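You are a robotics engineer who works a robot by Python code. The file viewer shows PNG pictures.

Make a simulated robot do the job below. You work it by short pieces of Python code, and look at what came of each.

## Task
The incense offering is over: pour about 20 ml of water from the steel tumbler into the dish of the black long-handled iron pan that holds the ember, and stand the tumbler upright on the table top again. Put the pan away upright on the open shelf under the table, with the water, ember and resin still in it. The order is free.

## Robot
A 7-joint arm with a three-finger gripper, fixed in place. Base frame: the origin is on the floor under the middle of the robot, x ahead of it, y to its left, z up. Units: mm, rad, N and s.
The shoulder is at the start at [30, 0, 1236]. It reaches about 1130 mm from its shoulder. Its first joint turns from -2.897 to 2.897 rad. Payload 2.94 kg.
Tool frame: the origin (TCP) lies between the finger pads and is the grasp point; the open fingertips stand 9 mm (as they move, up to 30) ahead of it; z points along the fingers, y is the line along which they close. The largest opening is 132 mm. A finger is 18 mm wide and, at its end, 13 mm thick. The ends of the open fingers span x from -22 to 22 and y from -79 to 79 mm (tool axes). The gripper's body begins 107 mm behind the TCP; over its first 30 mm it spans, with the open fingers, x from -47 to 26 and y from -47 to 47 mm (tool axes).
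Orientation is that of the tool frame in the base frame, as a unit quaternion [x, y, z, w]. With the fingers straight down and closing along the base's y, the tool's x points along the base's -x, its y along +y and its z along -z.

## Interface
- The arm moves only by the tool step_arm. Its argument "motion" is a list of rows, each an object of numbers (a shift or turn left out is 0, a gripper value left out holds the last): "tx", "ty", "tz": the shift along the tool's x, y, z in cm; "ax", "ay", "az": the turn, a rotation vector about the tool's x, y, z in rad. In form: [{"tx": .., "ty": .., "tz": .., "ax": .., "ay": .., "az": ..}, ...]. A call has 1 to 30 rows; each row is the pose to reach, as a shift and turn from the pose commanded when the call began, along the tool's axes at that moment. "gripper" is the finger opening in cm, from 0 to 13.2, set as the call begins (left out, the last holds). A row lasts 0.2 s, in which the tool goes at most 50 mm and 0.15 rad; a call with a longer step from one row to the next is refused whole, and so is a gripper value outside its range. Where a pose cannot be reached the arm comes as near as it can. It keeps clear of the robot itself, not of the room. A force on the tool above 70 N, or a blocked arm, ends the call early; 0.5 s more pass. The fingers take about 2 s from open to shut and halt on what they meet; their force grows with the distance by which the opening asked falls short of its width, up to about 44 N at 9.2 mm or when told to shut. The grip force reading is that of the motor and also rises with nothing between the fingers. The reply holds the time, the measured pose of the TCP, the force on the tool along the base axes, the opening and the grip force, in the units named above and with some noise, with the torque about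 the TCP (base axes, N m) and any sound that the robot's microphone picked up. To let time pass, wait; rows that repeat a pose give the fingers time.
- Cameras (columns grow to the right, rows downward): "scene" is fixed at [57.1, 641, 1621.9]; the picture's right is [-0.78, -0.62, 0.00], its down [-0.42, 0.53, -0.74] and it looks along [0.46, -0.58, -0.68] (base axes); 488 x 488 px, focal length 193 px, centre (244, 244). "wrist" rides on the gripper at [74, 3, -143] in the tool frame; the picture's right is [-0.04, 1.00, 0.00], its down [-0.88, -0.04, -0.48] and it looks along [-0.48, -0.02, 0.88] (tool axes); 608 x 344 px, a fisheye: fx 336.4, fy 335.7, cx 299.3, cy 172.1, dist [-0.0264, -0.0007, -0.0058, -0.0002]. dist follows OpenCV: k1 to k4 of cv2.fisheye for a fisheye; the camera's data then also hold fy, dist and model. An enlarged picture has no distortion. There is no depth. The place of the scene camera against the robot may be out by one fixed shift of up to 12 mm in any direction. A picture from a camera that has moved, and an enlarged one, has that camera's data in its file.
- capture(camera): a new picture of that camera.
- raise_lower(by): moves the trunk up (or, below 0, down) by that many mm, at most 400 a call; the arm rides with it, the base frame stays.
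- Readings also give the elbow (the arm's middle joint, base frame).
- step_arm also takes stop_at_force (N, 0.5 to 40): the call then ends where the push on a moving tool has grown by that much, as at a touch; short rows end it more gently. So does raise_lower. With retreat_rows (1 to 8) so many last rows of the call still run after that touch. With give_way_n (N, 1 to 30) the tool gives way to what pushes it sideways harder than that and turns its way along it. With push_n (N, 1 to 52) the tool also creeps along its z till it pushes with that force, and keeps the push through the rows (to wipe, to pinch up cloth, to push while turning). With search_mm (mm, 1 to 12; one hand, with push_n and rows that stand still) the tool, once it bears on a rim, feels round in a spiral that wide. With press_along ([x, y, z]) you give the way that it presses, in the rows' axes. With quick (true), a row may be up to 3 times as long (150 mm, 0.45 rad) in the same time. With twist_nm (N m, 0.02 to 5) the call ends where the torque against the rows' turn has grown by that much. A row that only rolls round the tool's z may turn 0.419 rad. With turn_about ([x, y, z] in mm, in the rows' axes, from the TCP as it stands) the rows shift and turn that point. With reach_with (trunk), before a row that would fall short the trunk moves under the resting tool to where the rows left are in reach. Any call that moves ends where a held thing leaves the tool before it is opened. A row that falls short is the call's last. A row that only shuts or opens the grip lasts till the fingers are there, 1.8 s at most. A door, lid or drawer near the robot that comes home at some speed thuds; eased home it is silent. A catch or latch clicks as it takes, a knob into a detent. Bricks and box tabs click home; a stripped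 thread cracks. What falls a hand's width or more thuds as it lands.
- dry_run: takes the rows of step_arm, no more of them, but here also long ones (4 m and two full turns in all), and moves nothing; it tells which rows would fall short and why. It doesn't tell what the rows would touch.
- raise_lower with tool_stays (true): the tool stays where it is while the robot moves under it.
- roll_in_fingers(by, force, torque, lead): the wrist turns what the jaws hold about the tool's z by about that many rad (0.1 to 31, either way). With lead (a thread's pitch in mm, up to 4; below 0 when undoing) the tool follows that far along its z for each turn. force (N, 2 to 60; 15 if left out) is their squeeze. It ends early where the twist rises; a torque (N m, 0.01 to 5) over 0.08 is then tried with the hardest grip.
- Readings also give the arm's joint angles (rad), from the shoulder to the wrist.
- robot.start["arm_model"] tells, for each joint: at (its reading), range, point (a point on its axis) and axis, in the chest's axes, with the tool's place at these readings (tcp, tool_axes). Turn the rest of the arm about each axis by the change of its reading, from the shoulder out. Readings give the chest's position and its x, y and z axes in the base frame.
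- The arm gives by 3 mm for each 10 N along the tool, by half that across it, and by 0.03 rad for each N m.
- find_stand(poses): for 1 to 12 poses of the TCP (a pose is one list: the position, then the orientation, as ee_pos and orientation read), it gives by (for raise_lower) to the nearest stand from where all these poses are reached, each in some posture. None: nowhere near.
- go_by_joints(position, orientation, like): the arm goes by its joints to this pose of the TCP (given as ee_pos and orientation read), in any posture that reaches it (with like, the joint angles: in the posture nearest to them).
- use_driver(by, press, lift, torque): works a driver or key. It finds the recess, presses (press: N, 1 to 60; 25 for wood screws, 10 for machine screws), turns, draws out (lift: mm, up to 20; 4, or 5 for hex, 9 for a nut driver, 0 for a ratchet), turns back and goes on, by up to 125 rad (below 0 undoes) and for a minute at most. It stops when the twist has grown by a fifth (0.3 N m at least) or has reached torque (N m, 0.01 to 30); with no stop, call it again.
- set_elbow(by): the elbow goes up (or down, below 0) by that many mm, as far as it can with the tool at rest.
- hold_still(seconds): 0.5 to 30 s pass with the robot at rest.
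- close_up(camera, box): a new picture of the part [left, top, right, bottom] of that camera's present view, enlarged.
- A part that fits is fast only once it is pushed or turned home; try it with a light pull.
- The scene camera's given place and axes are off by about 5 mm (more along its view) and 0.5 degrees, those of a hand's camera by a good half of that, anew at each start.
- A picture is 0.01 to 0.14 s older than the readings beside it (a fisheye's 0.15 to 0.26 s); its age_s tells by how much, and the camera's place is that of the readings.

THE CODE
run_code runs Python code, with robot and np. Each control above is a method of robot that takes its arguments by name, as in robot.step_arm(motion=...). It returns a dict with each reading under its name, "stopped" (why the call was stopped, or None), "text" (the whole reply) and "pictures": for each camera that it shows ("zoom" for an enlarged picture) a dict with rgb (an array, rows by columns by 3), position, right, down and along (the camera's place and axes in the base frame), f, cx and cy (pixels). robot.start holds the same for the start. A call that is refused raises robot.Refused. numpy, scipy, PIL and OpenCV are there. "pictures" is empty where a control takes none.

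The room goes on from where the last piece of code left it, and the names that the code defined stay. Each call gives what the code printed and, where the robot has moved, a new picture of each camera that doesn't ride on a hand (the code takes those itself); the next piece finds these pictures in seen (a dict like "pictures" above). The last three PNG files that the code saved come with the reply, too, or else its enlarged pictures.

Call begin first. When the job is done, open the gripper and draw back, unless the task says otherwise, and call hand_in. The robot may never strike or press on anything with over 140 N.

Request:
begin()

```text
The code runs in /workdir/runs/start0.
clock: 0.0
ee_pos: [500.1, -311.8, 1261.8]
orientation: [0.0, 1.0, 0.001, 0.0]
contact_force: [0.3, 0.6, 0.1]
torque: [-0.05, 0.0, 0.0]
opening: 131.8
grip_force: 0.0
joint angles: [0.588, 0.068, 0.422, 1.436, 0.002, 1.213, -0.588]
elbow: [163.6, -88.3, 1639.1]
trunk travel left (down, up): [-300.0, 240.0]
chest position: [4.7, -1.6, 1235.3]
chest axes: [[1.0, -0.0002, -0.0036], [0.0002, 1.0, 0.0011], [0.0036, -0.0011, 1.0]]
at 0 s; pictures: scene
```

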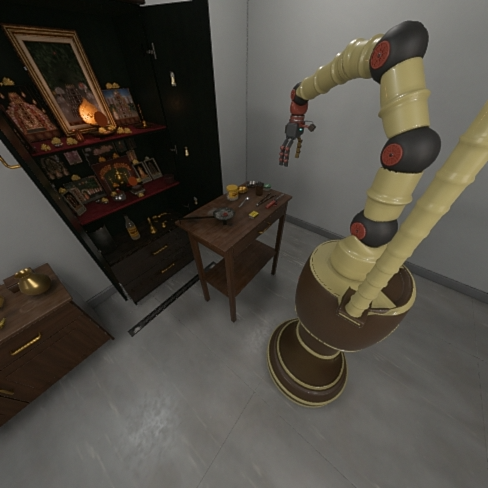

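```python
import numpy as np, json
from PIL import Image
print({k:(v if k!='pictures' else list(v)) for k,v in robot.start.items()})
r=robot.close_up(camera='scene',box=[165,165,305,305])
Image.fromarray(r['pictures']['zoom']['rgb']).save('z1.png')
print({k:v for k,v in r['pictures']['zoom'].items() if k!='rgb'}, r['pictures']['zoom']['rgb'].shape)
r=robot.close_up(camera='scene',box=[195,165,285,245])
Image.fromarray(r['pictures']['zoom']['rgb']).save('z2.png')
r=robot.capture(camera='wrist')
Image.fromarray(r['pictures']['wrist']['rgb']).save('w.png')
print({k:v for k,v in r['pictures']['wrist'].items() if k!='rgb'})
```

```text
{'stopped': None, 'text': 'clock: 0.0\nee_pos: [500.1, -311.8, 1261.8]\norientation: [0.0, 1.0, 0.001, 0.0]\ncontact_force: [0.3, 0.6, 0.1]\ntorque: [-0.05, 0.0, 0.0]\nopening: 131.8\ngrip_force: 0.0\njoint angles: [0.588, 0.068, 0.422, 1.436, 0.002, 1.213, -0.588]\nelbow: [163.6, -88.3, 1639.1]\ntrunk travel left (down, up): [-300.0, 240.0]\nchest position: [4.7, -1.6, 1235.3]\nchest axes: [[1.0, -0.0002, -0.0036], [0.0002, 1.0, 0.0011], [0.0036, -0.0011, 1.0]]', 'clock': 0.0, 'ee_pos': [500.1, -311.8, 1261.8], 'orientation': [0.0, 1.0, 0.001, 0.0], 'contact_force': [0.3, 0.6, 0.1], 'torque': [-0.05, 0.0, 0.0], 'opening': 131.8, 'grip_force': 0.0, 'joint angles': [0.588, 0.068, 0.422, 1.436, 0.002, 1.213, -0.588], 'elbow': [163.6, -88.3, 1639.1], 'trunk travel left (down, up)': [-300.0, 240.0], 'chest position': [4.7, -1.6, 1235.3], 'chest axes': [[1.0, -0.0002, -0.0036], [0.0002, 1.0, 0.0011], [0.0036, -0.0011, 1.0]], 'pictures': ['scene', 'wrist'], 'arm_model': {'at': [0.5887, 0.06754, 0.42272, 1.43553, 0.0014, 1.21353, -0.58887], 'range': [[-2.86234, 2.86234], [-1.46608, 2.05949], [-0.45379, 1.65806], [0.03491, 2.56563], [-2.86234, 2.86234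], [-2.00713, 2.00713], [-3.00197, 3.00197]], 'point': [[26.2, 1.2, -176.8], [25.5, 1.4, 1.2], [37.3, -6.7, 224.3], [154.7, -85.4, 402.5], [269.8, -162.2, 396.1], [489.0, -308.4, 299.4], [489.4, -308.5, 229.4]], 'axis': [[0.0036, -0.0011, -1.0], [0.5553, 0.8317, 0.0011], [0.5553, 0.8317, 0.0011], [0.5553, 0.8317, 0.0011], [0.781, -0.521, -0.3443], [0.5557, 0.8314, 0.0023], [0.0062, -0.0013, -1.0]], 'slides': [False, False, False, False, False, False, False], 'tcp': [490.7, -308.8, 31.4], 'tool_axes': [[-1.0, 0.0003, -0.0062], [0.0003, 1.0, -0.0013], [0.0062, -0.0013, -1.0]]}}
{'position': array([  57.1,  641. , 1621.9]), 'right': array([-0.7841, -0.6206,  0.    ]), 'down': array([-0.4204,  0.5312, -0.7356]), 'along': array([ 0.4565, -0.5768, -0.6774]), 'f': 672.5, 'cx': 275.4, 'cy': 275.4, 'age_s': 0.028} (488, 488, 3)
{'position': array([ 426.6, -308.7, 1403.4]), 'right': array([ 4.48e-02,  9.99e-01, -8.00e-04]), 'down': array([ 0.8789, -0.0391,  0.4756]), 'along': array([ 0.475 , -0.022 , -0.8797]), 'f': 336.4, 'cx': 299.3, 'cy': 172.1, 'fy': 335.7, 'dist': array([-0.0264, -0.0007, -0.0058, -0.0002]), 'model': 'fisheye', 'age_s': 0.223}
at 0 s; pictures: z1.png, z2.png, w.png
```

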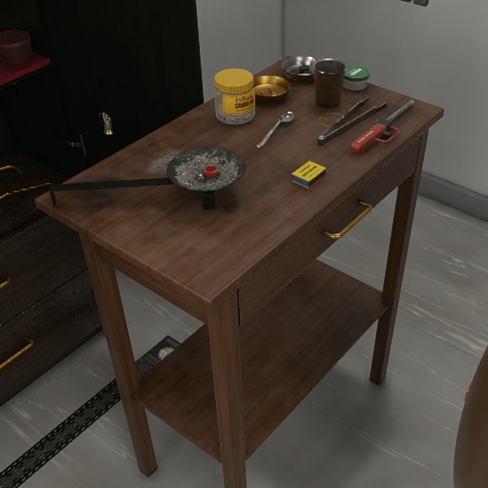

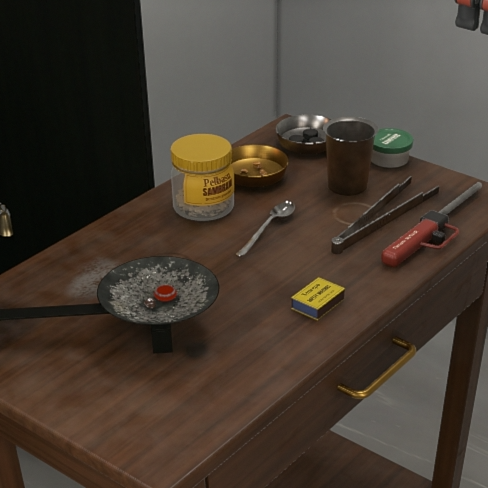

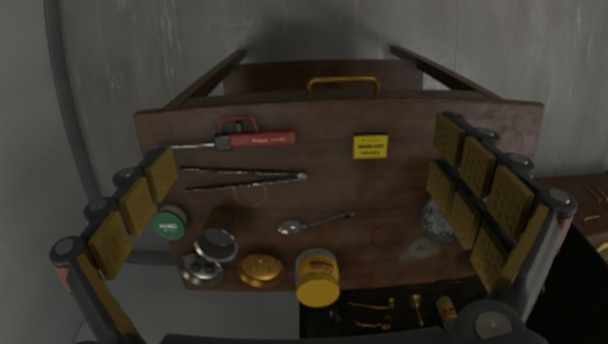

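```python
import cv2, time
from scipy.spatial.transform import Rotation as Rot, Slerp
np.set_printoptions(precision=3,suppress=True,linewidth=150)
P={}
def ray(p,u,v):
    if p.get('model')=='fisheye':
        x=(u-p['cx'])/p['f']; y=(v-p['cy'])/p['fy']
        td=np.hypot(x,y); th=td; k=p['dist']
        for _ in range(20):
            th=td/(1+k[0]*th**2+k[1]*th**4+k[2]*th**6+k[3]*th**8)
        s=np.sin(th)/td if td>1e-9 else 1
        d=np.array([x*s,y*s,np.cos(th)])
    else:
        d=np.array([(u-p['cx'])/p['f'],(v-p['cy'])/p['f'],1.])
    d=d[0]*np.array(p['right'])+d[1]*np.array(p['down'])+d[2]*np.array(p['along'])
    return np.array(p['position'],float),d/np.linalg.norm(d)
def proj(p,X):
    X=np.atleast_2d(np.array(X,float))-np.array(p['position'])
    c=np.stack([X@np.array(p['right']),X@np.array(p['down']),X@np.array(p['along'])],1)
    if p.get('model')=='fisheye':
        r=np.hypot(c[:,0],c[:,1]); th=np.arctan2(r,c[:,2]); k=p['dist']
        td=th*(1+k[0]*th**2+k[1]*th**4+k[2]*th**6+k[3]*th**8)
        s=td/np.maximum(r,1e-9)
        o=np.stack([p['cx']+p['f']*c[:,0]*s,p['cy']+p['fy']*c[:,1]*s],1)
    else:
        o=np.stack([p['cx']+p['f']*c[:,0]/c[:,2],p['cy']+p['f']*c[:,1]/c[:,2]],1)
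    return o
def tri(*obs):
    A=np.zeros((3,3));b=np.zeros(3);rs=[]
    for p,u,v in obs:
        o,d=ray(p,u,v);M=np.eye(3)-np.outer(d,d);A+=M;b+=M@o;rs.append((o,M))
    X=np.linalg.solve(A,b)
    return X,np.array([np.linalg.norm(M@(X-o)) for o,M in rs])
def onz(p,u,v,z):
    o,d=ray(p,u,v);return o+d*(z-o[2])/d[2]
def cap(name,cam='wrist',save=True,scale=1):
    r=robot.capture(camera=cam);p=r['pictures'][cam];P[name]=p
    if save:
        im=Image.fromarray(p['rgb'])
        if scale!=1: im=im.resize((im.width*scale,im.height*scale),Image.LANCZOS)
        im.save(name+'.png')
    return p
def zoom(name,cam,box,save=True,scale=1,gamma=1):
    r=robot.close_up(camera=cam,box=[float(b) for b in box]);p=r['pictures']['zoom'];P[name]=p
    if save:
        im=Image.fromarray((255*(p['rgb']/255.)**gamma).astype(np.uint8))
        if scale!=1: im=im.resize((im.width*scale,im.height*scale),Image.LANCZOS)
        im.save(name+'.png')
    return p
zoom('z1','scene',[165,165,305,305],save=False);zoom('z2','scene',[195,165,285,245],save=False);cap('w0',save=False)
for n,a,b in [('corner near -y',(443,108),(136,113)),('corner near +y',(209,303),(544,103)),('corner far -y',(287,56),(186,287)),]:
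    print(n,tri((P['z1'],*a),(P['w0'],*b)))
for n,a,b in [('match',(318,293),(370,146)),('green',(391,139),(168,224)),('jar',(201,149),(318,291)),('tumbler',(351,128),(216,245)),('spoon',(284,208),(290,228))]:
    print(n,tri((P['z2'],*a),(P['w0'],*b)))
```

```text
corner near -y (array([ 568.787, -579.495,  924.074]), array([4.742, 4.742]))
corner near +y (array([571.052, 144.861, 910.282]), array([4.746, 4.746]))
corner far -y (array([ 996.215, -597.863,  905.138]), array([7.036, 7.036]))
match (array([ 645.365, -206.614,  929.465]), array([4.145, 4.145]))
green (array([ 778.528, -564.264,  944.413]), array([5.872, 5.872]))
jar (array([ 901.034, -295.508,  995.243]), array([4.984, 4.984]))
tumbler (array([ 779.724, -459.93 ,  999.22 ]), array([4.976, 4.976]))
spoon (array([ 801.258, -341.932,  926.734]), array([3.303, 3.303]))
at 0 s; pictures: 005_zoom.png, 006_zoom.png
```

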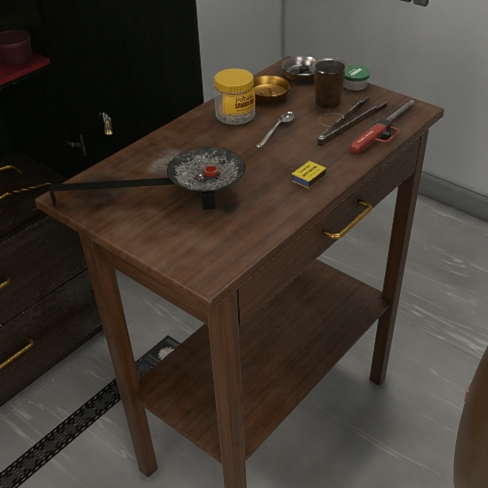

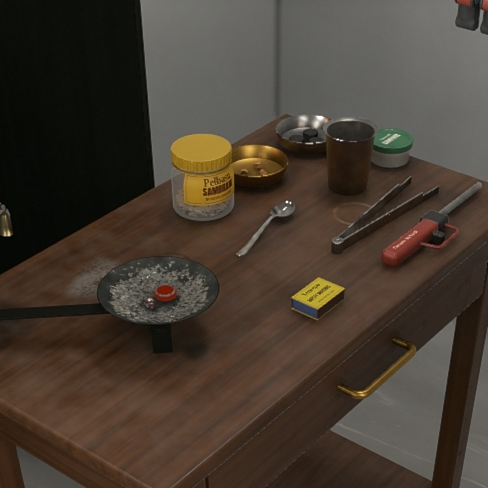

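```python
S={'r':robot.start}
def pose():
    r=S['r'];return np.array(r['ee_pos'],float),Rot.from_quat(r['orientation'])
def show(r):
    print('t',r['clock'],'pos',r['ee_pos'],'q',r['orientation'],'F',r['contact_force'],'T',r['torque'],'open',r['opening'],'gf',r['grip_force'],'stopped',r['stopped'])
    print('   j',r['joint angles'],'elbow',r['elbow'],'trunk',r['trunk travel left (down, up)'])
    ex=[l for l in r['text'].split('\n') if not l.startswith(('clock','ee_pos','orientation','contact_force','torque','opening','grip_force','joint angles','elbow','trunk travel','chest '))]
    if ex: print('   ',ex)
def upd(r,quiet=False):
    if 'ee_pos' in r: S['r']=r
    if not quiet: show(r)
    return r
def rows_for(poses,p0=None,R0=None):
    if p0 is None: p0,R0=pose()
    rows=[]
    for p,R in poses:
        t=R0.inv().apply(np.array(p)-p0)/10; a=(R0.inv()*R).as_rotvec()
        rows.append(dict(tx=float(t[0]),ty=float(t[1]),tz=float(t[2]),ax=float(a[0]),ay=float(a[1]),az=float(a[2])))
    return rows
def interp(p0,R0,p1,R1,step=30,astep=0.1,smooth=False):
    p1=np.array(p1,float);rv=(R0.inv()*R1).as_rotvec()
    n=max(np.linalg.norm(p1-p0)/step,np.linalg.norm(rv)/astep,1)
    if smooth: n=n*1.571+1
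    n=int(np.ceil(n))
    ss=[(i+1)/n for i in range(n)]
    if smooth: ss=[(1-np.cos(np.pi*s))/2 for s in ss]
    return [(p0+(p1-p0)*s,R0*Rot.from_rotvec(rv*s)) for s in ss]
def run(poses,quiet=False,**kw):
    r=None
    n=int(np.ceil(len(poses)/30)); m=int(np.ceil(len(poses)/n))
    for i in range(0,len(poses),m):
        r=robot.step_arm(motion=rows_for(poses[i:i+m]),**kw);upd(r,True)
        if r['stopped']: break
    if not quiet or r['stopped']: show(r)
    return r
def move(p,R=None,step=35,astep=0.11,smooth=False,**kw):
    p0,R0=pose()
    return run(interp(p0,R0,p,R if R is not None else R0,step,astep,smooth),**kw)
def dry(p,R):
    r=robot.dry_run(motion=rows_for([(p,R)]));print(r['text']);return r
def Rax(z,x=None,y=None):
    z=np.array(z,float);z/=np.linalg.norm(z)
    if x is not None:
        x=np.array(x,float);x-=z*(x@z);x/=np.linalg.norm(x);y=np.cross(z,x)
    else:
        y=np.array(y,float);y-=z*(y@z);y/=np.linalg.norm(y);x=np.cross(y,z)
    return Rot.from_matrix(np.stack([x,y,z],1))
DOWN=Rax([0,0,-1],x=[-1,0,0])
print(robot.start['pictures']['wrist'].keys())
for q in [(210,205),(55,185),(55,200),(207,168)]:
    print(q,onz(P['z1'],*q,915),onz(P['z1'],*q,950))
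r=move([700,-100,1200],DOWN)
cap('w1',scale=2)
r=move([720,50,1150],DOWN)
cap('w2',scale=2)
```

```text
dict_keys(['position', 'right', 'down', 'along', 'f', 'cx', 'cy', 'fy', 'dist', 'model', 'age_s', 'rgb'])
(210, 205) [736.176 -32.534 915.   ] [702.553   0.814 950.   ]
(55, 185) [997.959  97.473 915.   ] [951.375 124.384 950.   ]
(55, 200) [960.869 126.542 915.   ] [916.122 152.013 950.   ]
(207, 168) [ 818.877 -114.62   915.   ] [781.16  -77.208 950.   ]
t 3.0 pos [699.8, -97.0, 1201.6] q [0.0, 1.0, 0.0, 0.0] F [-1.0, -0.1, 0.3] T [0.0, -0.02, 0.02] open 131.8 gf 0.1 stopped None
   j [0.145, 0.384, 0.375, 1.166, 0.002, 1.213, -0.145] elbow [295.8, -38.2, 1576.7] trunk [-300.0, 240.0]
    ["joints allow a turn about the tool's z of: [3.142, -2.793]"]
t 4.6 pos [719.7, 48.6, 1148.6] q [0.0, 1.0, -0.002, 0.0] F [-0.4, -0.1, 0.6] T [-0.04, 0.0, -0.02] open 131.8 gf 0.1 stopped None
   j [-0.07, 0.443, 0.401, 1.154, 0.0, 1.14, 0.07] elbow [320.6, 24.6, 1554.4] trunk [-300.0, 240.0]
    ["joints allow a turn about the tool's z of: [2.793, -2.967]"]
at 5 s; pictures: scene, w1.png, w2.png
```

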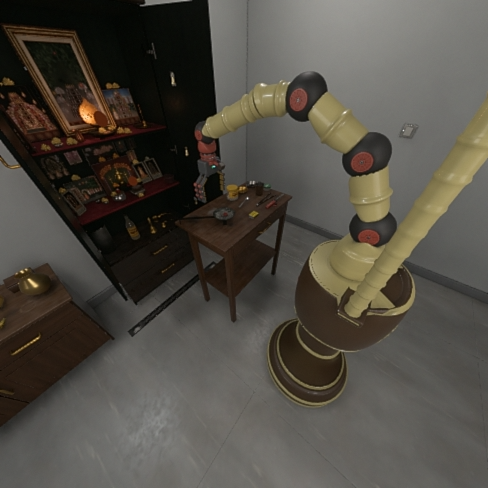

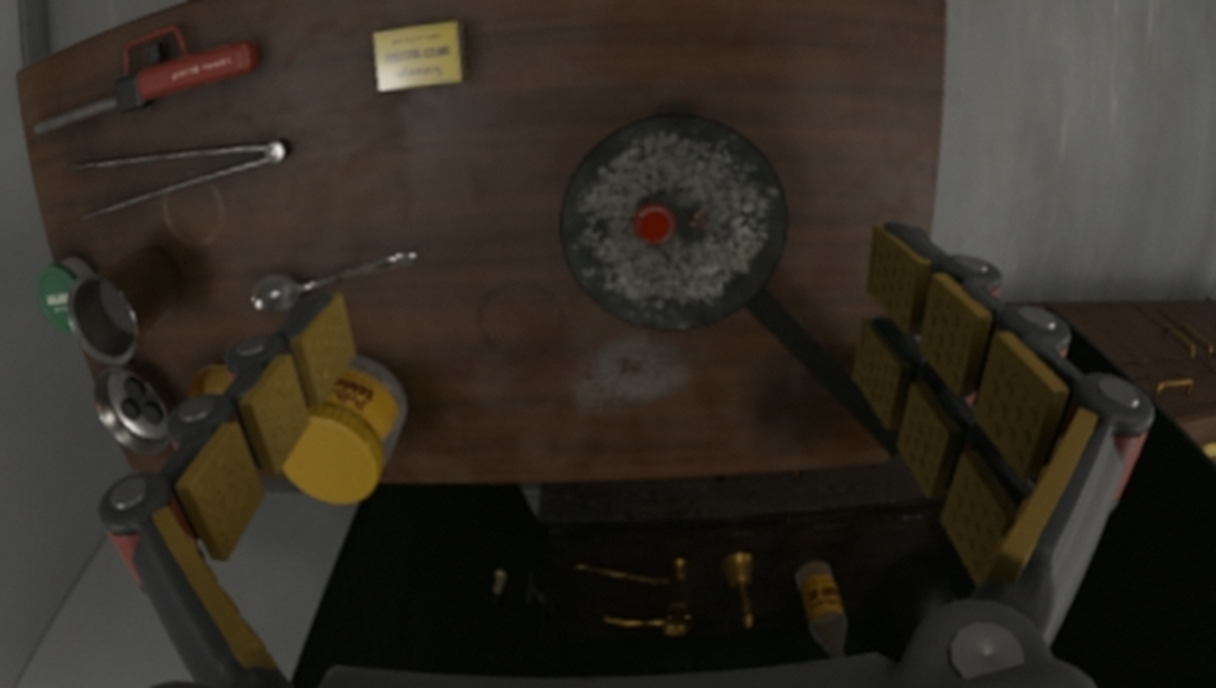

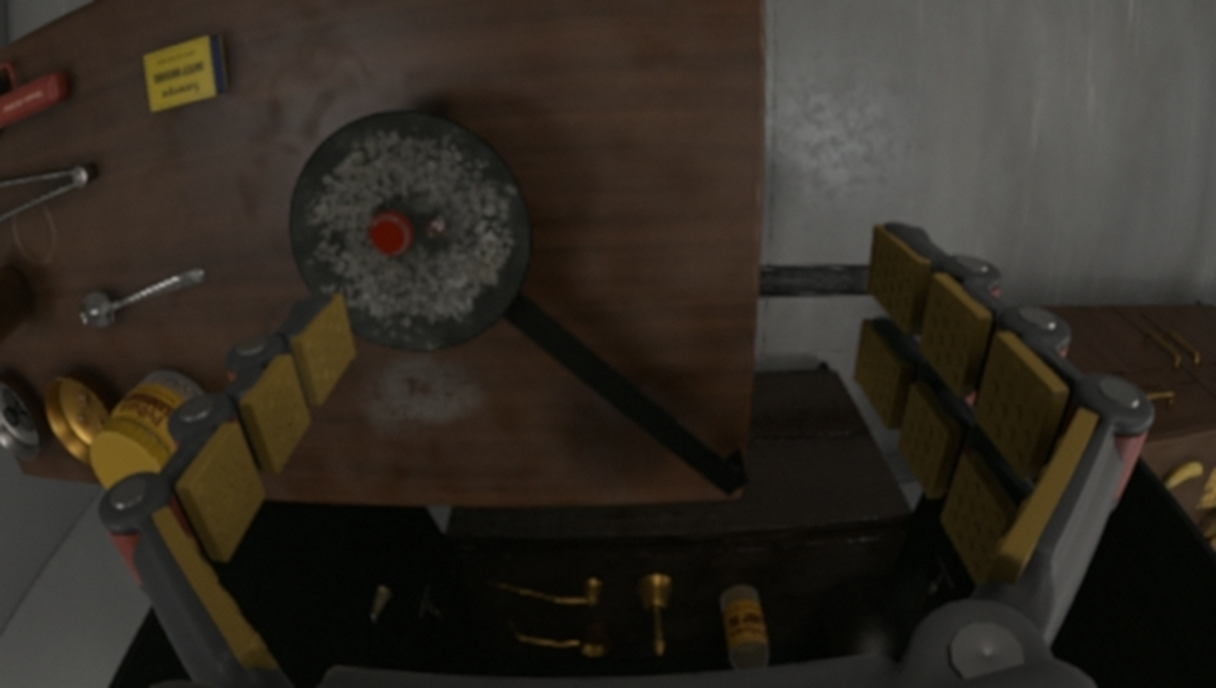

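```python
def T2(*obs): # pixel coordinates from 2x saved pictures
    return tri(*[(P[n],(u+.5)/2-.5,(v+.5)/2-.5) for n,u,v in obs])
print('ember',T2(('w1',654,224),('w2',387,233)))
print('resin',T2(('w1',699,217),('w2',437,226)))
print('match c',T2(('w1',378,91),('w2',151,111)))
print('spoon end',T2(('w1',415,257),('w2',204,273)))
print('tongs',T2(('w1',277,152),('w2',82,177)))
print('junction',T2(('w1',757,299),('w2',513,307)))
for n,uv in [('shelf near +y corner',(222,462)),('shelf near -y',(385,308)),('shelf far +y',(141,402))]:
    print(n,[onz(P['z1'],*uv,z).round() for z in (350,400,450)])
for n,uv in [('leg near -y foot',(378,383)),('leg far +y foot',(148,476))]:
    print(n,onz(P['z1'],*uv,0))
zoom('w2z','wrist',[130,30,400,270],scale=2,gamma=0.6)
zoom('z3','scene',[170,195,240,245],scale=2,gamma=0.6)
zoom('z4','scene',[180,215,300,335],scale=2,gamma=0.6)
```

```text
ember (array([751.227, -66.225, 963.488]), array([0.018, 0.018]))
resin (array([749.659, -38.807, 960.009]), array([0.891, 0.891]))
match c (array([ 662.279, -234.8  ,  926.275]), array([0.059, 0.059]))
spoon end (array([ 782.882, -229.172,  912.283]), array([0.006, 0.006]))
tongs (array([ 693.916, -315.08 ,  924.826]), array([0.652, 0.652]))
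junction (array([799.602,  -1.908, 965.449]), array([1.938, 1.938]))
shelf near +y corner [array([637.,  93., 350.]), array([614., 114., 400.]), array([592., 136., 450.])]
shelf near -y [array([ 607., -522.,  350.]), array([ 585., -477.,  400.]), array([ 564., -431.,  450.])]
shelf far +y [array([890.,  91., 350.]), array([857., 113., 400.]), array([824., 134., 450.])]
leg near -y foot [ 607.071 -555.369    0.   ]
leg far +y foot [924.529  97.04    0.   ]
at 5 s; pictures: w2z.png, z3.png, z4.png
```

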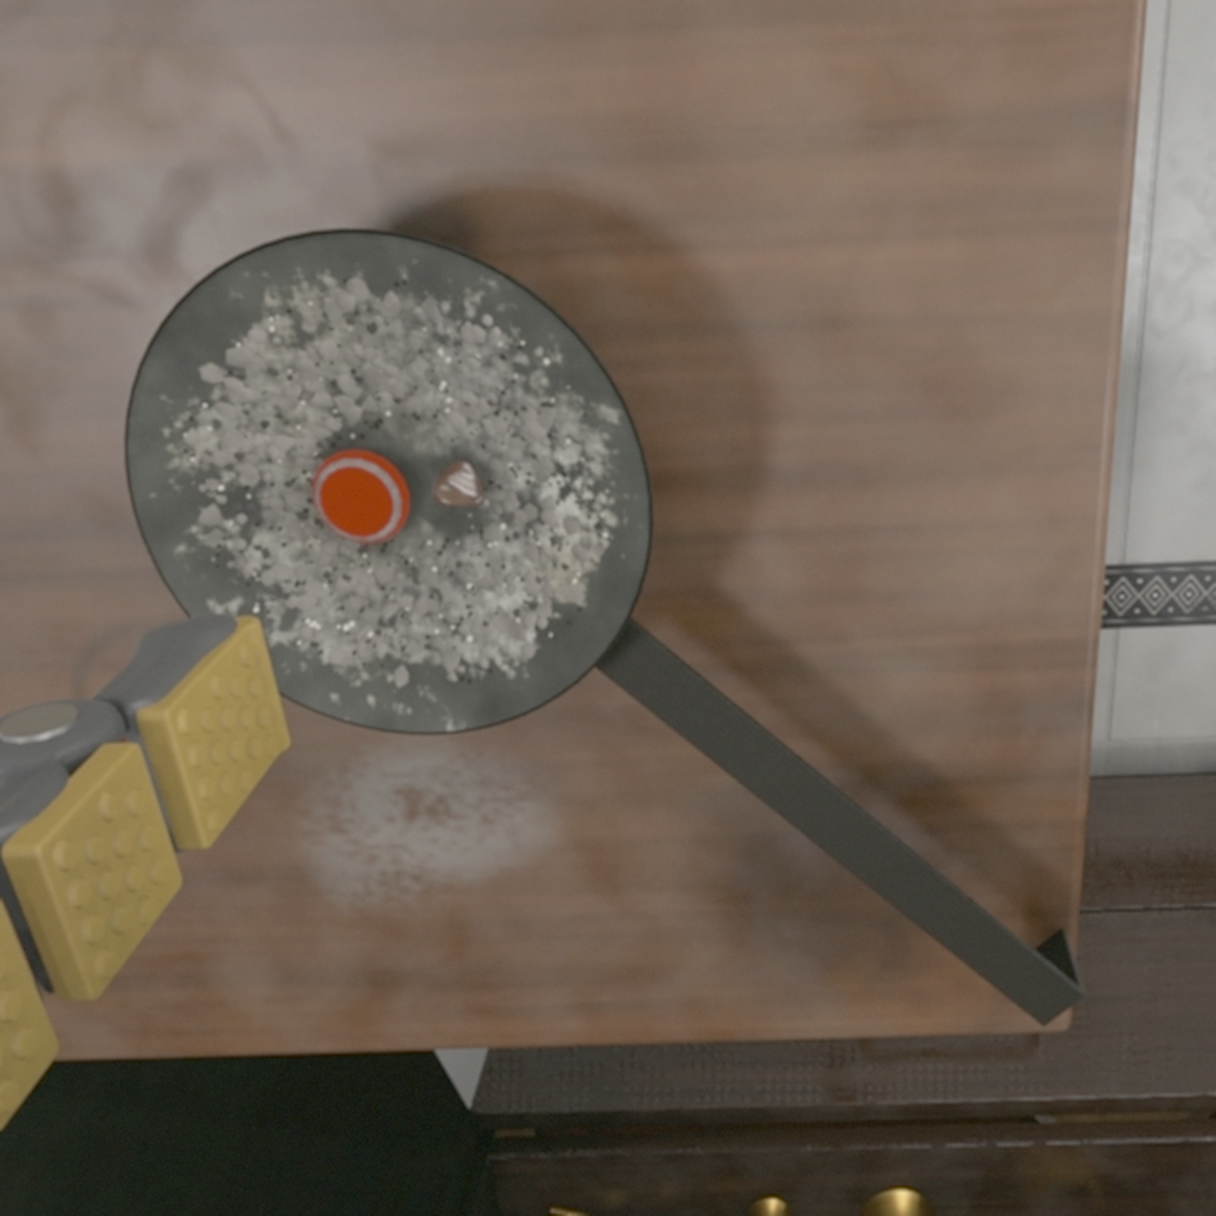

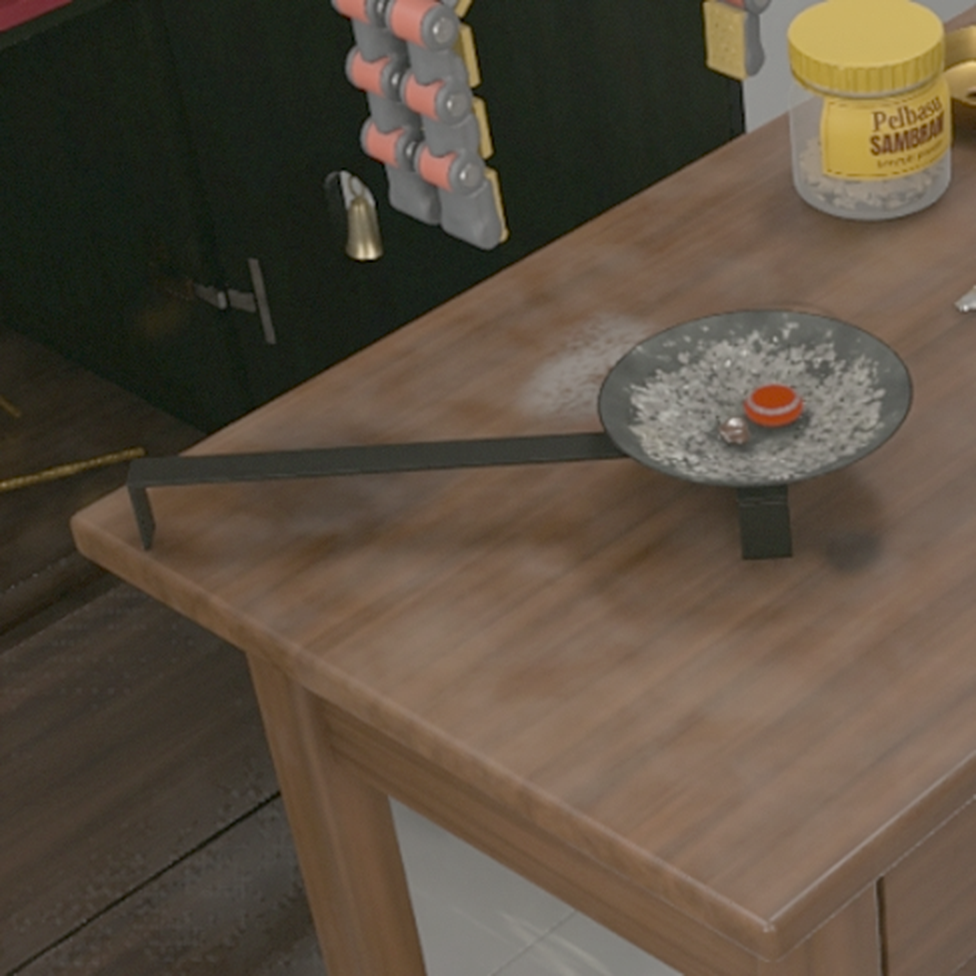

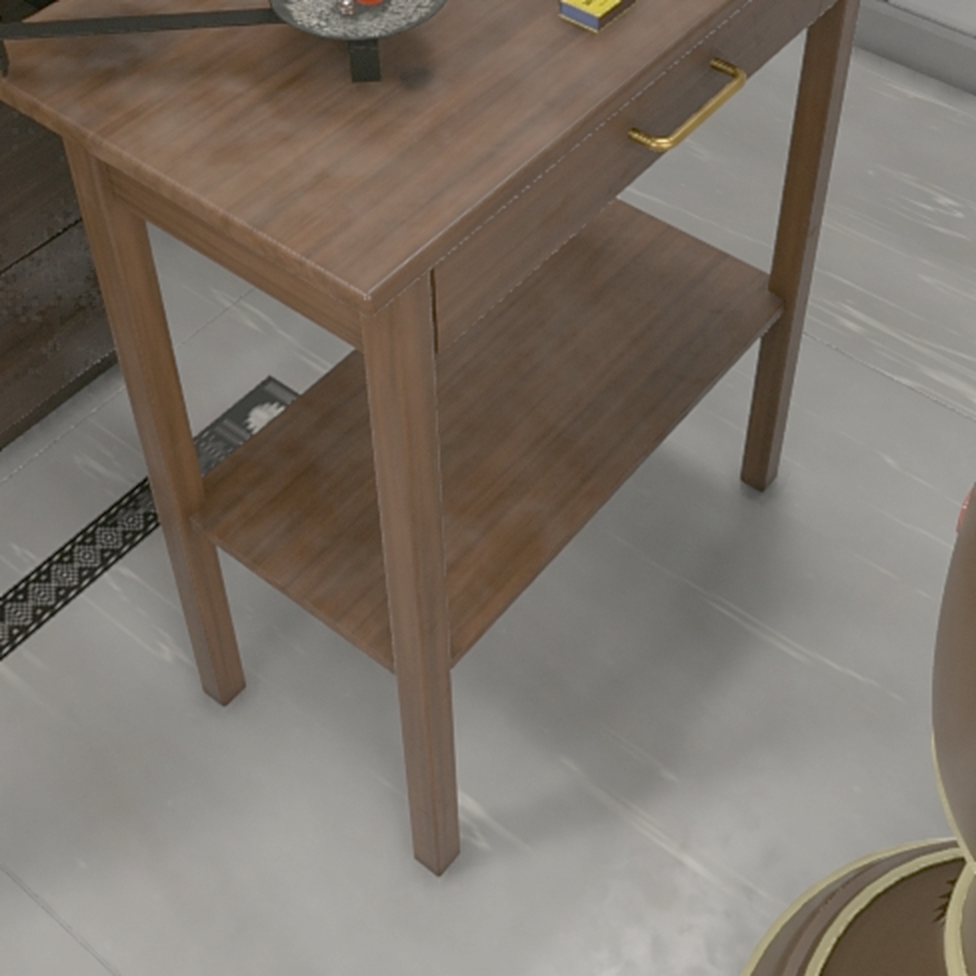

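```python
r=move([820,-20,1130],DOWN,quiet=True)
cap('w3',save=False)
print(proj(P['w3'],[[752,-55,965],[950,130,965]]))
zoom('w3z','wrist',[190,0,460,270],scale=1,gamma=0.6)
r=move([800,-440,1180],DOWN)
cap('w4',scale=2)
c=proj(P['w4'],[780,-460,980])[0];print(c)
zoom('w4z','wrist',[c[0]-60,max(0,c[1]-60),c[0]+60,max(0,c[1]-60)+120],gamma=0.6,scale=1)
for i in range(3):
    r=robot.hold_still(seconds=5);show(r)
```

```text
[[258.118  15.235]
 [435.077 194.819]]
t 9.3 pos [809.6, -338.0, 1166.5] q [0.001, 1.0, 0.0, -0.002] F [0.8, -0.4, -0.9] T [-0.04, 0.01, -0.06] open 131.8 gf 0.1 stopped None
   j [0.412, 1.25, -0.099, 0.328, 0.002, 1.66, -0.41] elbow [425.1, -172.4, 1361.5] trunk [-300.0, 240.0]
    ['out of reach, approached as far as the arm can: row 10 (row 10: the arm is stretched; short by 8.0 mm and 0.0 rad)', "joints allow a turn about the tool's z of: [3.316, -2.443]"]
[178.8    61.649]
t 14.3 pos [810.1, -339.1, 1166.3] q [0.001, 1.0, 0.0, -0.002] F [-0.6, 0.5, 0.2] T [0.01, 0.02, -0.02] open 131.8 gf 0.0 stopped None
   j [0.412, 1.25, -0.099, 0.328, 0.002, 1.66, -0.41] elbow [425.1, -172.4, 1361.5] trunk [-300.0, 240.0]
    ['mean force: [-0.05, 0.04, -0.09]']
t 19.3 pos [810.1, -339.1, 1166.3] q [0.001, 1.0, 0.0, -0.002] F [-0.2, 0.0, -0.5] T [-0.01, 0.0, -0.02] open 131.8 gf 0.0 stopped None
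   j [0.412, 1.25, -0.099, 0.328, 0.002, 1.66, -0.41] elbow [425.1, -172.4, 1361.5] trunk [-300.0, 240.0]
    ['mean force: [0.11, 0.05, 0.01]']
t 24.3 pos [810.1, -339.1, 1166.3] q [0.001, 1.0, 0.0, -0.002] F [1.2, 0.0, 0.2] T [-0.01, 0.0, 0.02] open 131.8 gf 0.1 stopped None
   j [0.412, 1.25, -0.099, 0.328, 0.002, 1.66, -0.41] elbow [425.1, -172.4, 1361.5] trunk [-300.0, 240.0]
    ['mean force: [0.01, 0.09, -0.06]']
at 24 s; pictures: scene, w3z.png, w4.png, w4z.png
```

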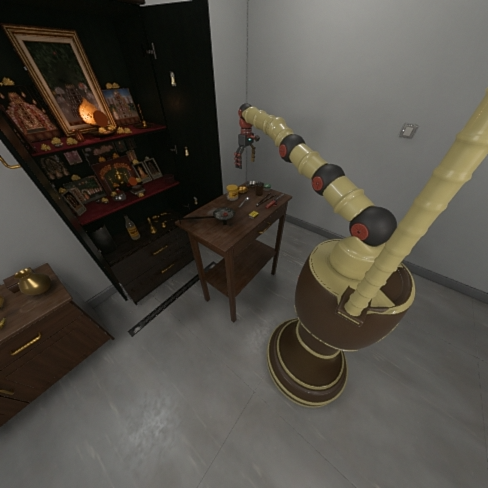

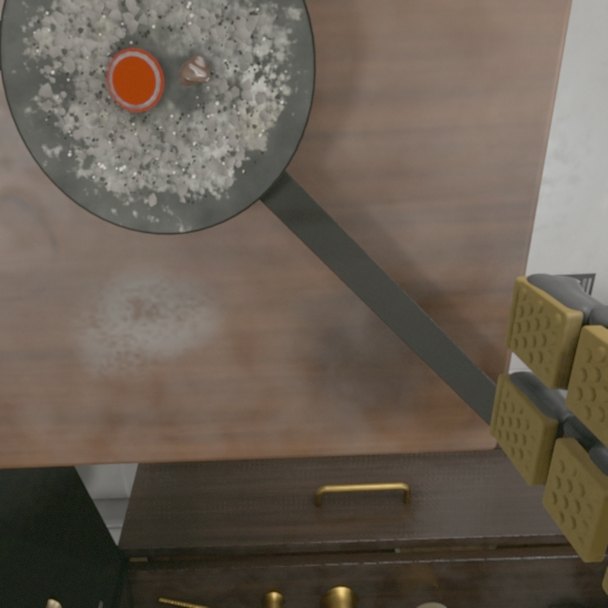

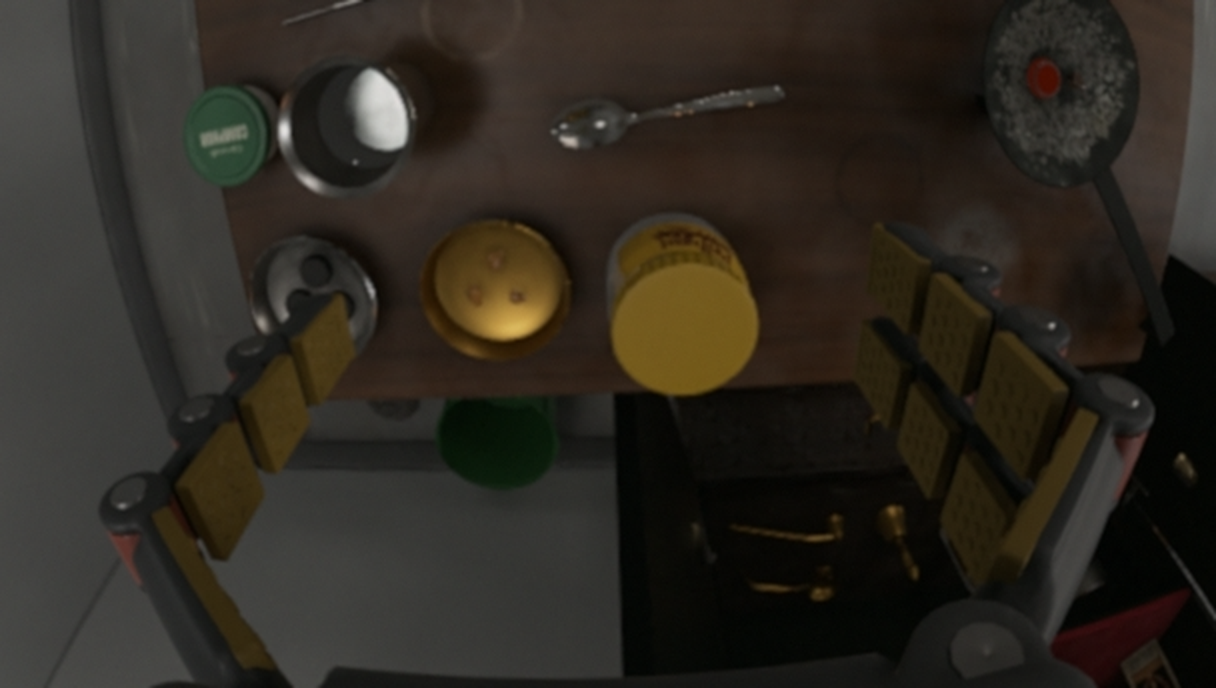

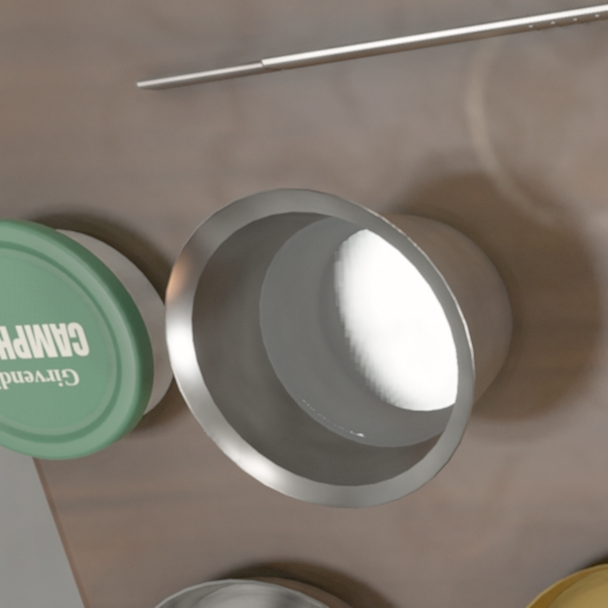

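```python
def run(poses,quiet=False,**kw):
    r=None
    n=int(np.ceil(len(poses)/30)); m=int(np.ceil(len(poses)/n))
    for i in range(0,len(poses),m):
        r=robot.step_arm(motion=rows_for(poses[i:i+m]),**kw);upd(r,True)
        bad=r['stopped'] or 'out of reach' in r['text'] or 'short by' in r['text']
        if bad: break
    r['bad']=bool(bad)
    if not quiet or bad: show(r)
    return r
def zoomat(name,X,half=60,cam='wrist',**kw):
    p=cap('_tmp',cam,save=False);c=proj(p,X)[0];H,W=p['rgb'].shape[:2]
    l=min(max(0,c[0]-half),W-2*half);t=min(max(0,c[1]-half),H-2*half)
    return zoom(name,cam,[l,t,l+2*half,t+2*half],**kw)
def tilt(deg,yaw=0):
    # fingers pitched forward (toward heading yaw) by deg from straight down; camera on the underside
    return Rot.from_euler('z',yaw,degrees=True)*Rot.from_euler('y',-deg,degrees=True)*DOWN
r=move([740,-440,1110],DOWN)
zoomat('t1',[780,-460,970],60,gamma=0.7)
r=move([640,-460,1080],DOWN)
zoomat('t2',[780,-460,970],60,gamma=0.7)
r=move([560,-430,1060],tilt(15))
zoomat('t3',[780,-460,960],55,gamma=0.7)
```

```text
t 26.4 pos [736.4, -436.6, 1108.3] q [0.0, 1.0, 0.001, 0.002] F [0.1, -0.2, -0.4] T [-0.01, -0.02, -0.02] open 131.8 gf 0.2 stopped None
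   j [0.557, 0.998, 0.124, 0.641, 0.005, 1.368, -0.557] elbow [377.3, -214.5, 1422.6] trunk [-300.0, 240.0]
    ["joints allow a turn about the tool's z of: [3.491, -2.443]"]
t 28.2 pos [640.1, -459.8, 1079.6] q [0.0, 1.0, 0.001, 0.002] F [0.2, 0.3, -0.3] T [0.01, 0.02, -0.04] open 131.8 gf 0.1 stopped None
   j [0.649, 0.73, 0.307, 0.958, 0.005, 1.138, -0.653] elbow [317.5, -219.3, 1484.3] trunk [-304.0, 236.0]
    ["joints allow a turn about the tool's z of: [3.665, -2.269]"]
t 29.3 pos [558.5, -430.6, 1060.2] q [0.002, 0.992, -0.003, 0.13] F [0.0, 0.3, 0.0] T [0.01, 0.0, -0.01] open 131.8 gf 0.0 stopped None
   j [0.754, 0.36, 0.541, 1.367, 0.274, 0.693, -0.948] elbow [235.0, -191.8, 1556.6] trunk [-304.0, 236.0]
    ["joints allow a turn about the tool's z of: [3.84, -2.094]"]
at 29 s; pictures: scene, t1.png, t2.png, t3.png
```

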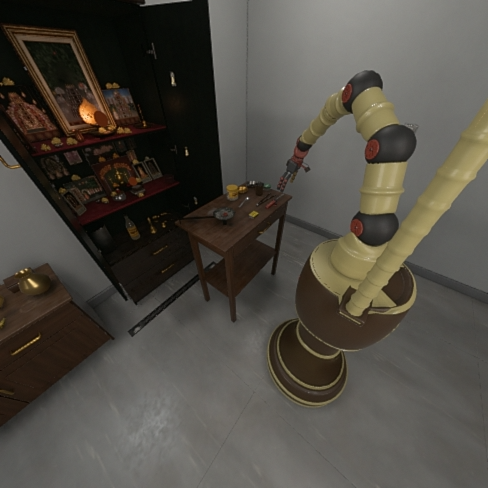

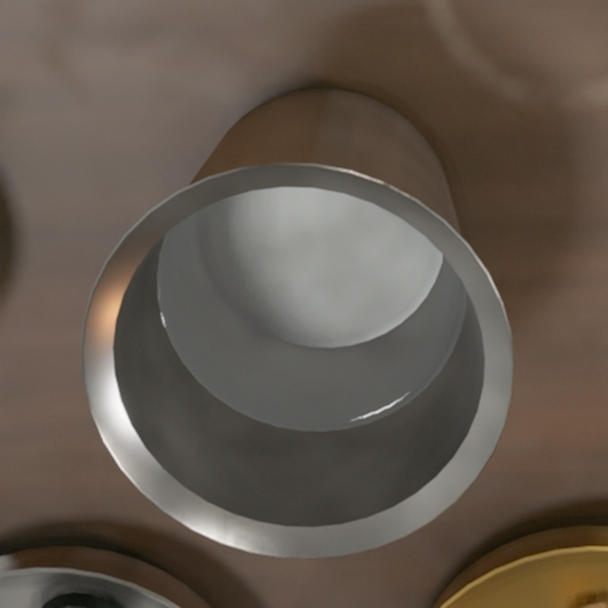

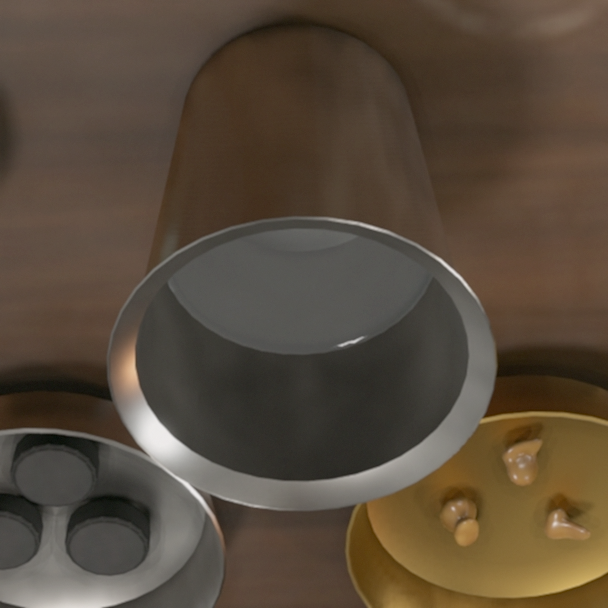

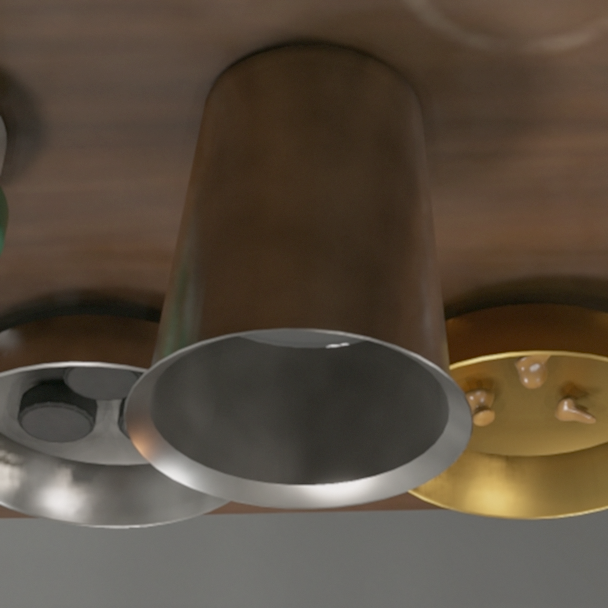

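```python
from scipy.optimize import least_squares
def fitcirc(obs,x0,fix={}):
    idx=[i for i in range(4) if i not in fix]
    def full(x):
        y=np.array(x0,float);y[idx]=x
        for k,v in fix.items(): y[k]=v
        return y
    def f(x):
        y=full(x);res=[]
        for n,pts in obs.items():
            for u,v in pts:
                X=onz(P[n],u,v,y[2]);res.append(np.hypot(X[0]-y[0],X[1]-y[1])-y[3])
        return res
    s=least_squares(f,np.array(x0,float)[idx]);return full(s.x),np.round(s.fun,1)
rim=fitcirc({'t1':[(83,355),(300,163),(513,365),(305,558),(190,184),(460,235)],
 't2':[(108,362),(300,216),(496,365),(305,509)],
 't3':[(125,418),(296,328),(472,425),(305,508)],
 'w4z':[(166,315),(295,189),(475,372),(355,506)]},[780,-460,1000,36]);print('rim',rim)
inn=fitcirc({'t1':[(114,355),(300,187),(484,365),(305,526)],
 't2':[(136,358),(468,360),(305,480)],
 't3':[(152,408),(449,412),(305,485)],
 'w4z':[(192,315),(305,212),(350,484)]},[780,-460,1000,36]);print('inner',inn)
wat=fitcirc({'t1':[(158,280),(320,431),(200,380),(440,372),(467,305)],
 't2':[(168,285),(300,354),(432,280),(220,333),(385,330)],
 't3':[(240,336),(300,348),(355,340)],
 'w4z':[(260,310),(385,446),(300,400),(290,235)]},[780,-460,960,30]);print('water',wat)
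bot=fitcirc({'t1':[(330,347),(441,260),(400,322),(265,326)],
 't2':[(300,251),(355,238),(250,240)],
 'w4z':[(420,410),(335,285)]},[780,-460,920,30]);print('bottom in',bot)
base=fitcirc({'t1':[(325,88),(250,112),(400,115)],
 't2':[(295,25),(215,55),(380,52)],
 't3':[(315,42),(235,63),(395,68)],
 'w4z':[(512,320),(480,250)]},[780,-460,912,28],fix={0:rim[0][0],1:rim[0][1]});print('base',base)
h=lambda pts:[((u+.5)/2-.5,(v+.5)/2-.5) for u,v in pts]
pan=fitcirc({'w2z':h([(126,440),(350,229),(652,515),(430,733),(190,300),(560,322),(600,662)]),
 'w3z':[(315,70),(165,234),(1,50),(262,198),(50,175)],
 'w1':h([(560,225),(675,114),(788,220),(675,329)])},[750,-55,970,70]);print('pan',pan)
```

```text
rim (array([ 779.808, -460.958,  994.759,   37.001]), array([-0.1, -0.3,  0.5,  1.4, -0.1,  0.2, -0.5,  0.3,  0.8,  0.2, -0.2,  0.3, -0.6, -0.4,  0.5, -0.2, -1.1, -0.8]))
inner (array([ 779.877, -460.773,  991.813,   32.069]), array([ 0.3, -0.3,  0.3,  1.2, -0.5,  0.5,  0. , -0.4, -0.6, -0.5,  1. , -0.1, -0.8]))
water (array([ 779.273, -460.337,  957.545,   30.378]), array([-0.4,  1.1,  0.4,  0.3, -0.3, -0.3,  0.2,  0. , -0.6,  0.1,  0.3,  0.6, -1.2,  0.6, -0.5, -0.5,  0.2]))
bottom in (array([ 781.011, -459.222,  927.796,   24.111]), array([ 0.3,  0.1, -0.3, -0.1,  0.1, -0. , -0.1, -0. ,  0. ]))
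base (array([ 779.808, -460.958,  909.794,   26.151]), array([ 0.1, -0.2,  0.4,  0.1, -0.5,  1.6, -0.1, -0.3,  0.1, -0.6, -0.7]))
pan (array([752.341, -52.93 , 970.717,  66.746]), array([ 0.9,  0.1, -1.1,  0.5, -0.7, -2. ,  0.1,  1.1,  0.2, -1.3,  1.5, -1.8,  1.8,  1.5, -0. , -1. ]))
at 29 s; pictures: none, as the robot has not moved
```

```python
AM=robot.start['arm_model']
def fk(q,chest=None,axes=None):
    if chest is None: chest=np.array(S['r']['chest position']);axes=np.array(S['r']['chest axes'])
    if axes is None: axes=np.array(robot.start['chest axes'])
    Rm=np.eye(3);t=np.zeros(3);pts=[]
    for i in range(7):
        p=np.array(AM['point'][i]);a=np.array(AM['axis'][i]);a=a/np.linalg.norm(a)
        pts.append(Rm@p+t)
        Ri=Rot.from_rotvec(a*(q[i]-AM['at'][i])).as_matrix()
        t=t+Rm@(p-Ri@p);Rm=Rm@Ri
    pts.append(Rm@np.array(AM['tcp'])+t)
    pts=np.array(pts)@axes+chest
    return pts,Rot.from_matrix(axes.T@Rm@np.array(AM['tool_axes']).T)
pts,R=fk(S['r']['joint angles']);print(pts,R.as_quat(),S['r']['ee_pos'],S['r']['orientation'],S['r']['elbow'],S['r']['chest position'])
g=lambda u,v:((u+.5)/2-.5,(v+.5)/2-.5)
def onx(p,u,v,x):
    o,d=ray(p,u,v);return o+d*(x-o[0])/d[0]
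def ony(p,u,v,y):
    o,d=ray(p,u,v);return o+d*(y-o[1])/d[1]
z4=P['z4']
for n,uv in [('foot near +y',(440,876)),('foot near -y',(762,491)),('foot far +y',(224,706)),('a',(415,857)),('b',(459,853)),('c',(741,480)),('d',(777,475))]:
    print(n,onz(z4,*g(*uv),0))
print('top corner',onz(z4,*g(369,298),910))
for x in (595,605):
    print(x,'shelf front',onx(z4,*g(452,663),x),onx(z4,*g(783,305),x))
    print(x,'drawer bottom',onx(z4,*g(440,350),x),onx(z4,*g(805,30),x))
print(onz(z4,*g(192,516),350),onz(z4,*g(617,199),350))
zoom('z5','scene',[250,200,440,420],scale=2,gamma=0.7)
```

```text
[[  30.822   -0.555 1062.588]
 [  30.907   -0.791 1240.591]
 [  88.542  -54.966 1449.69 ]
 [ 235.19  -192.829 1555.601]
 [ 328.485 -280.351 1502.48 ]
 [ 485.178 -427.311 1321.866]
 [ 503.318 -427.733 1254.256]
 [ 554.791 -428.979 1063.061]] [ 0.001  0.991 -0.003  0.131] [558.5, -430.6, 1060.2] [0.002, 0.992, -0.003, 0.13] [235.0, -191.8, 1556.6] [5.4, -2.2, 1239.5]
foot near +y [597.544  96.353   0.   ]
foot near -y [ 602.399 -551.519    0.   ]
foot far +y [922.851  98.37    0.   ]
a [631.963  97.13    0.   ]
b [597.981  64.601   0.   ]
c [ 633.487 -549.9     -0.   ]
d [ 600.987 -586.171    0.   ]
top corner [577.145 141.326 910.   ]
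595 shelf front [595.    62.67 369.04] [ 595.    -509.5    379.513]
595 drawer bottom [595.     57.36  779.477] [ 595.    -462.568  777.493]
605 shelf front [605.     51.918 345.748] [ 605.    -530.889  356.416]
605 drawer bottom [605.     46.51  763.816] [ 605.    -483.084  761.795]
[916.046  87.319 350.   ] [ 863.846 -568.143  350.   ]
at 29 s; pictures: z5.png
```

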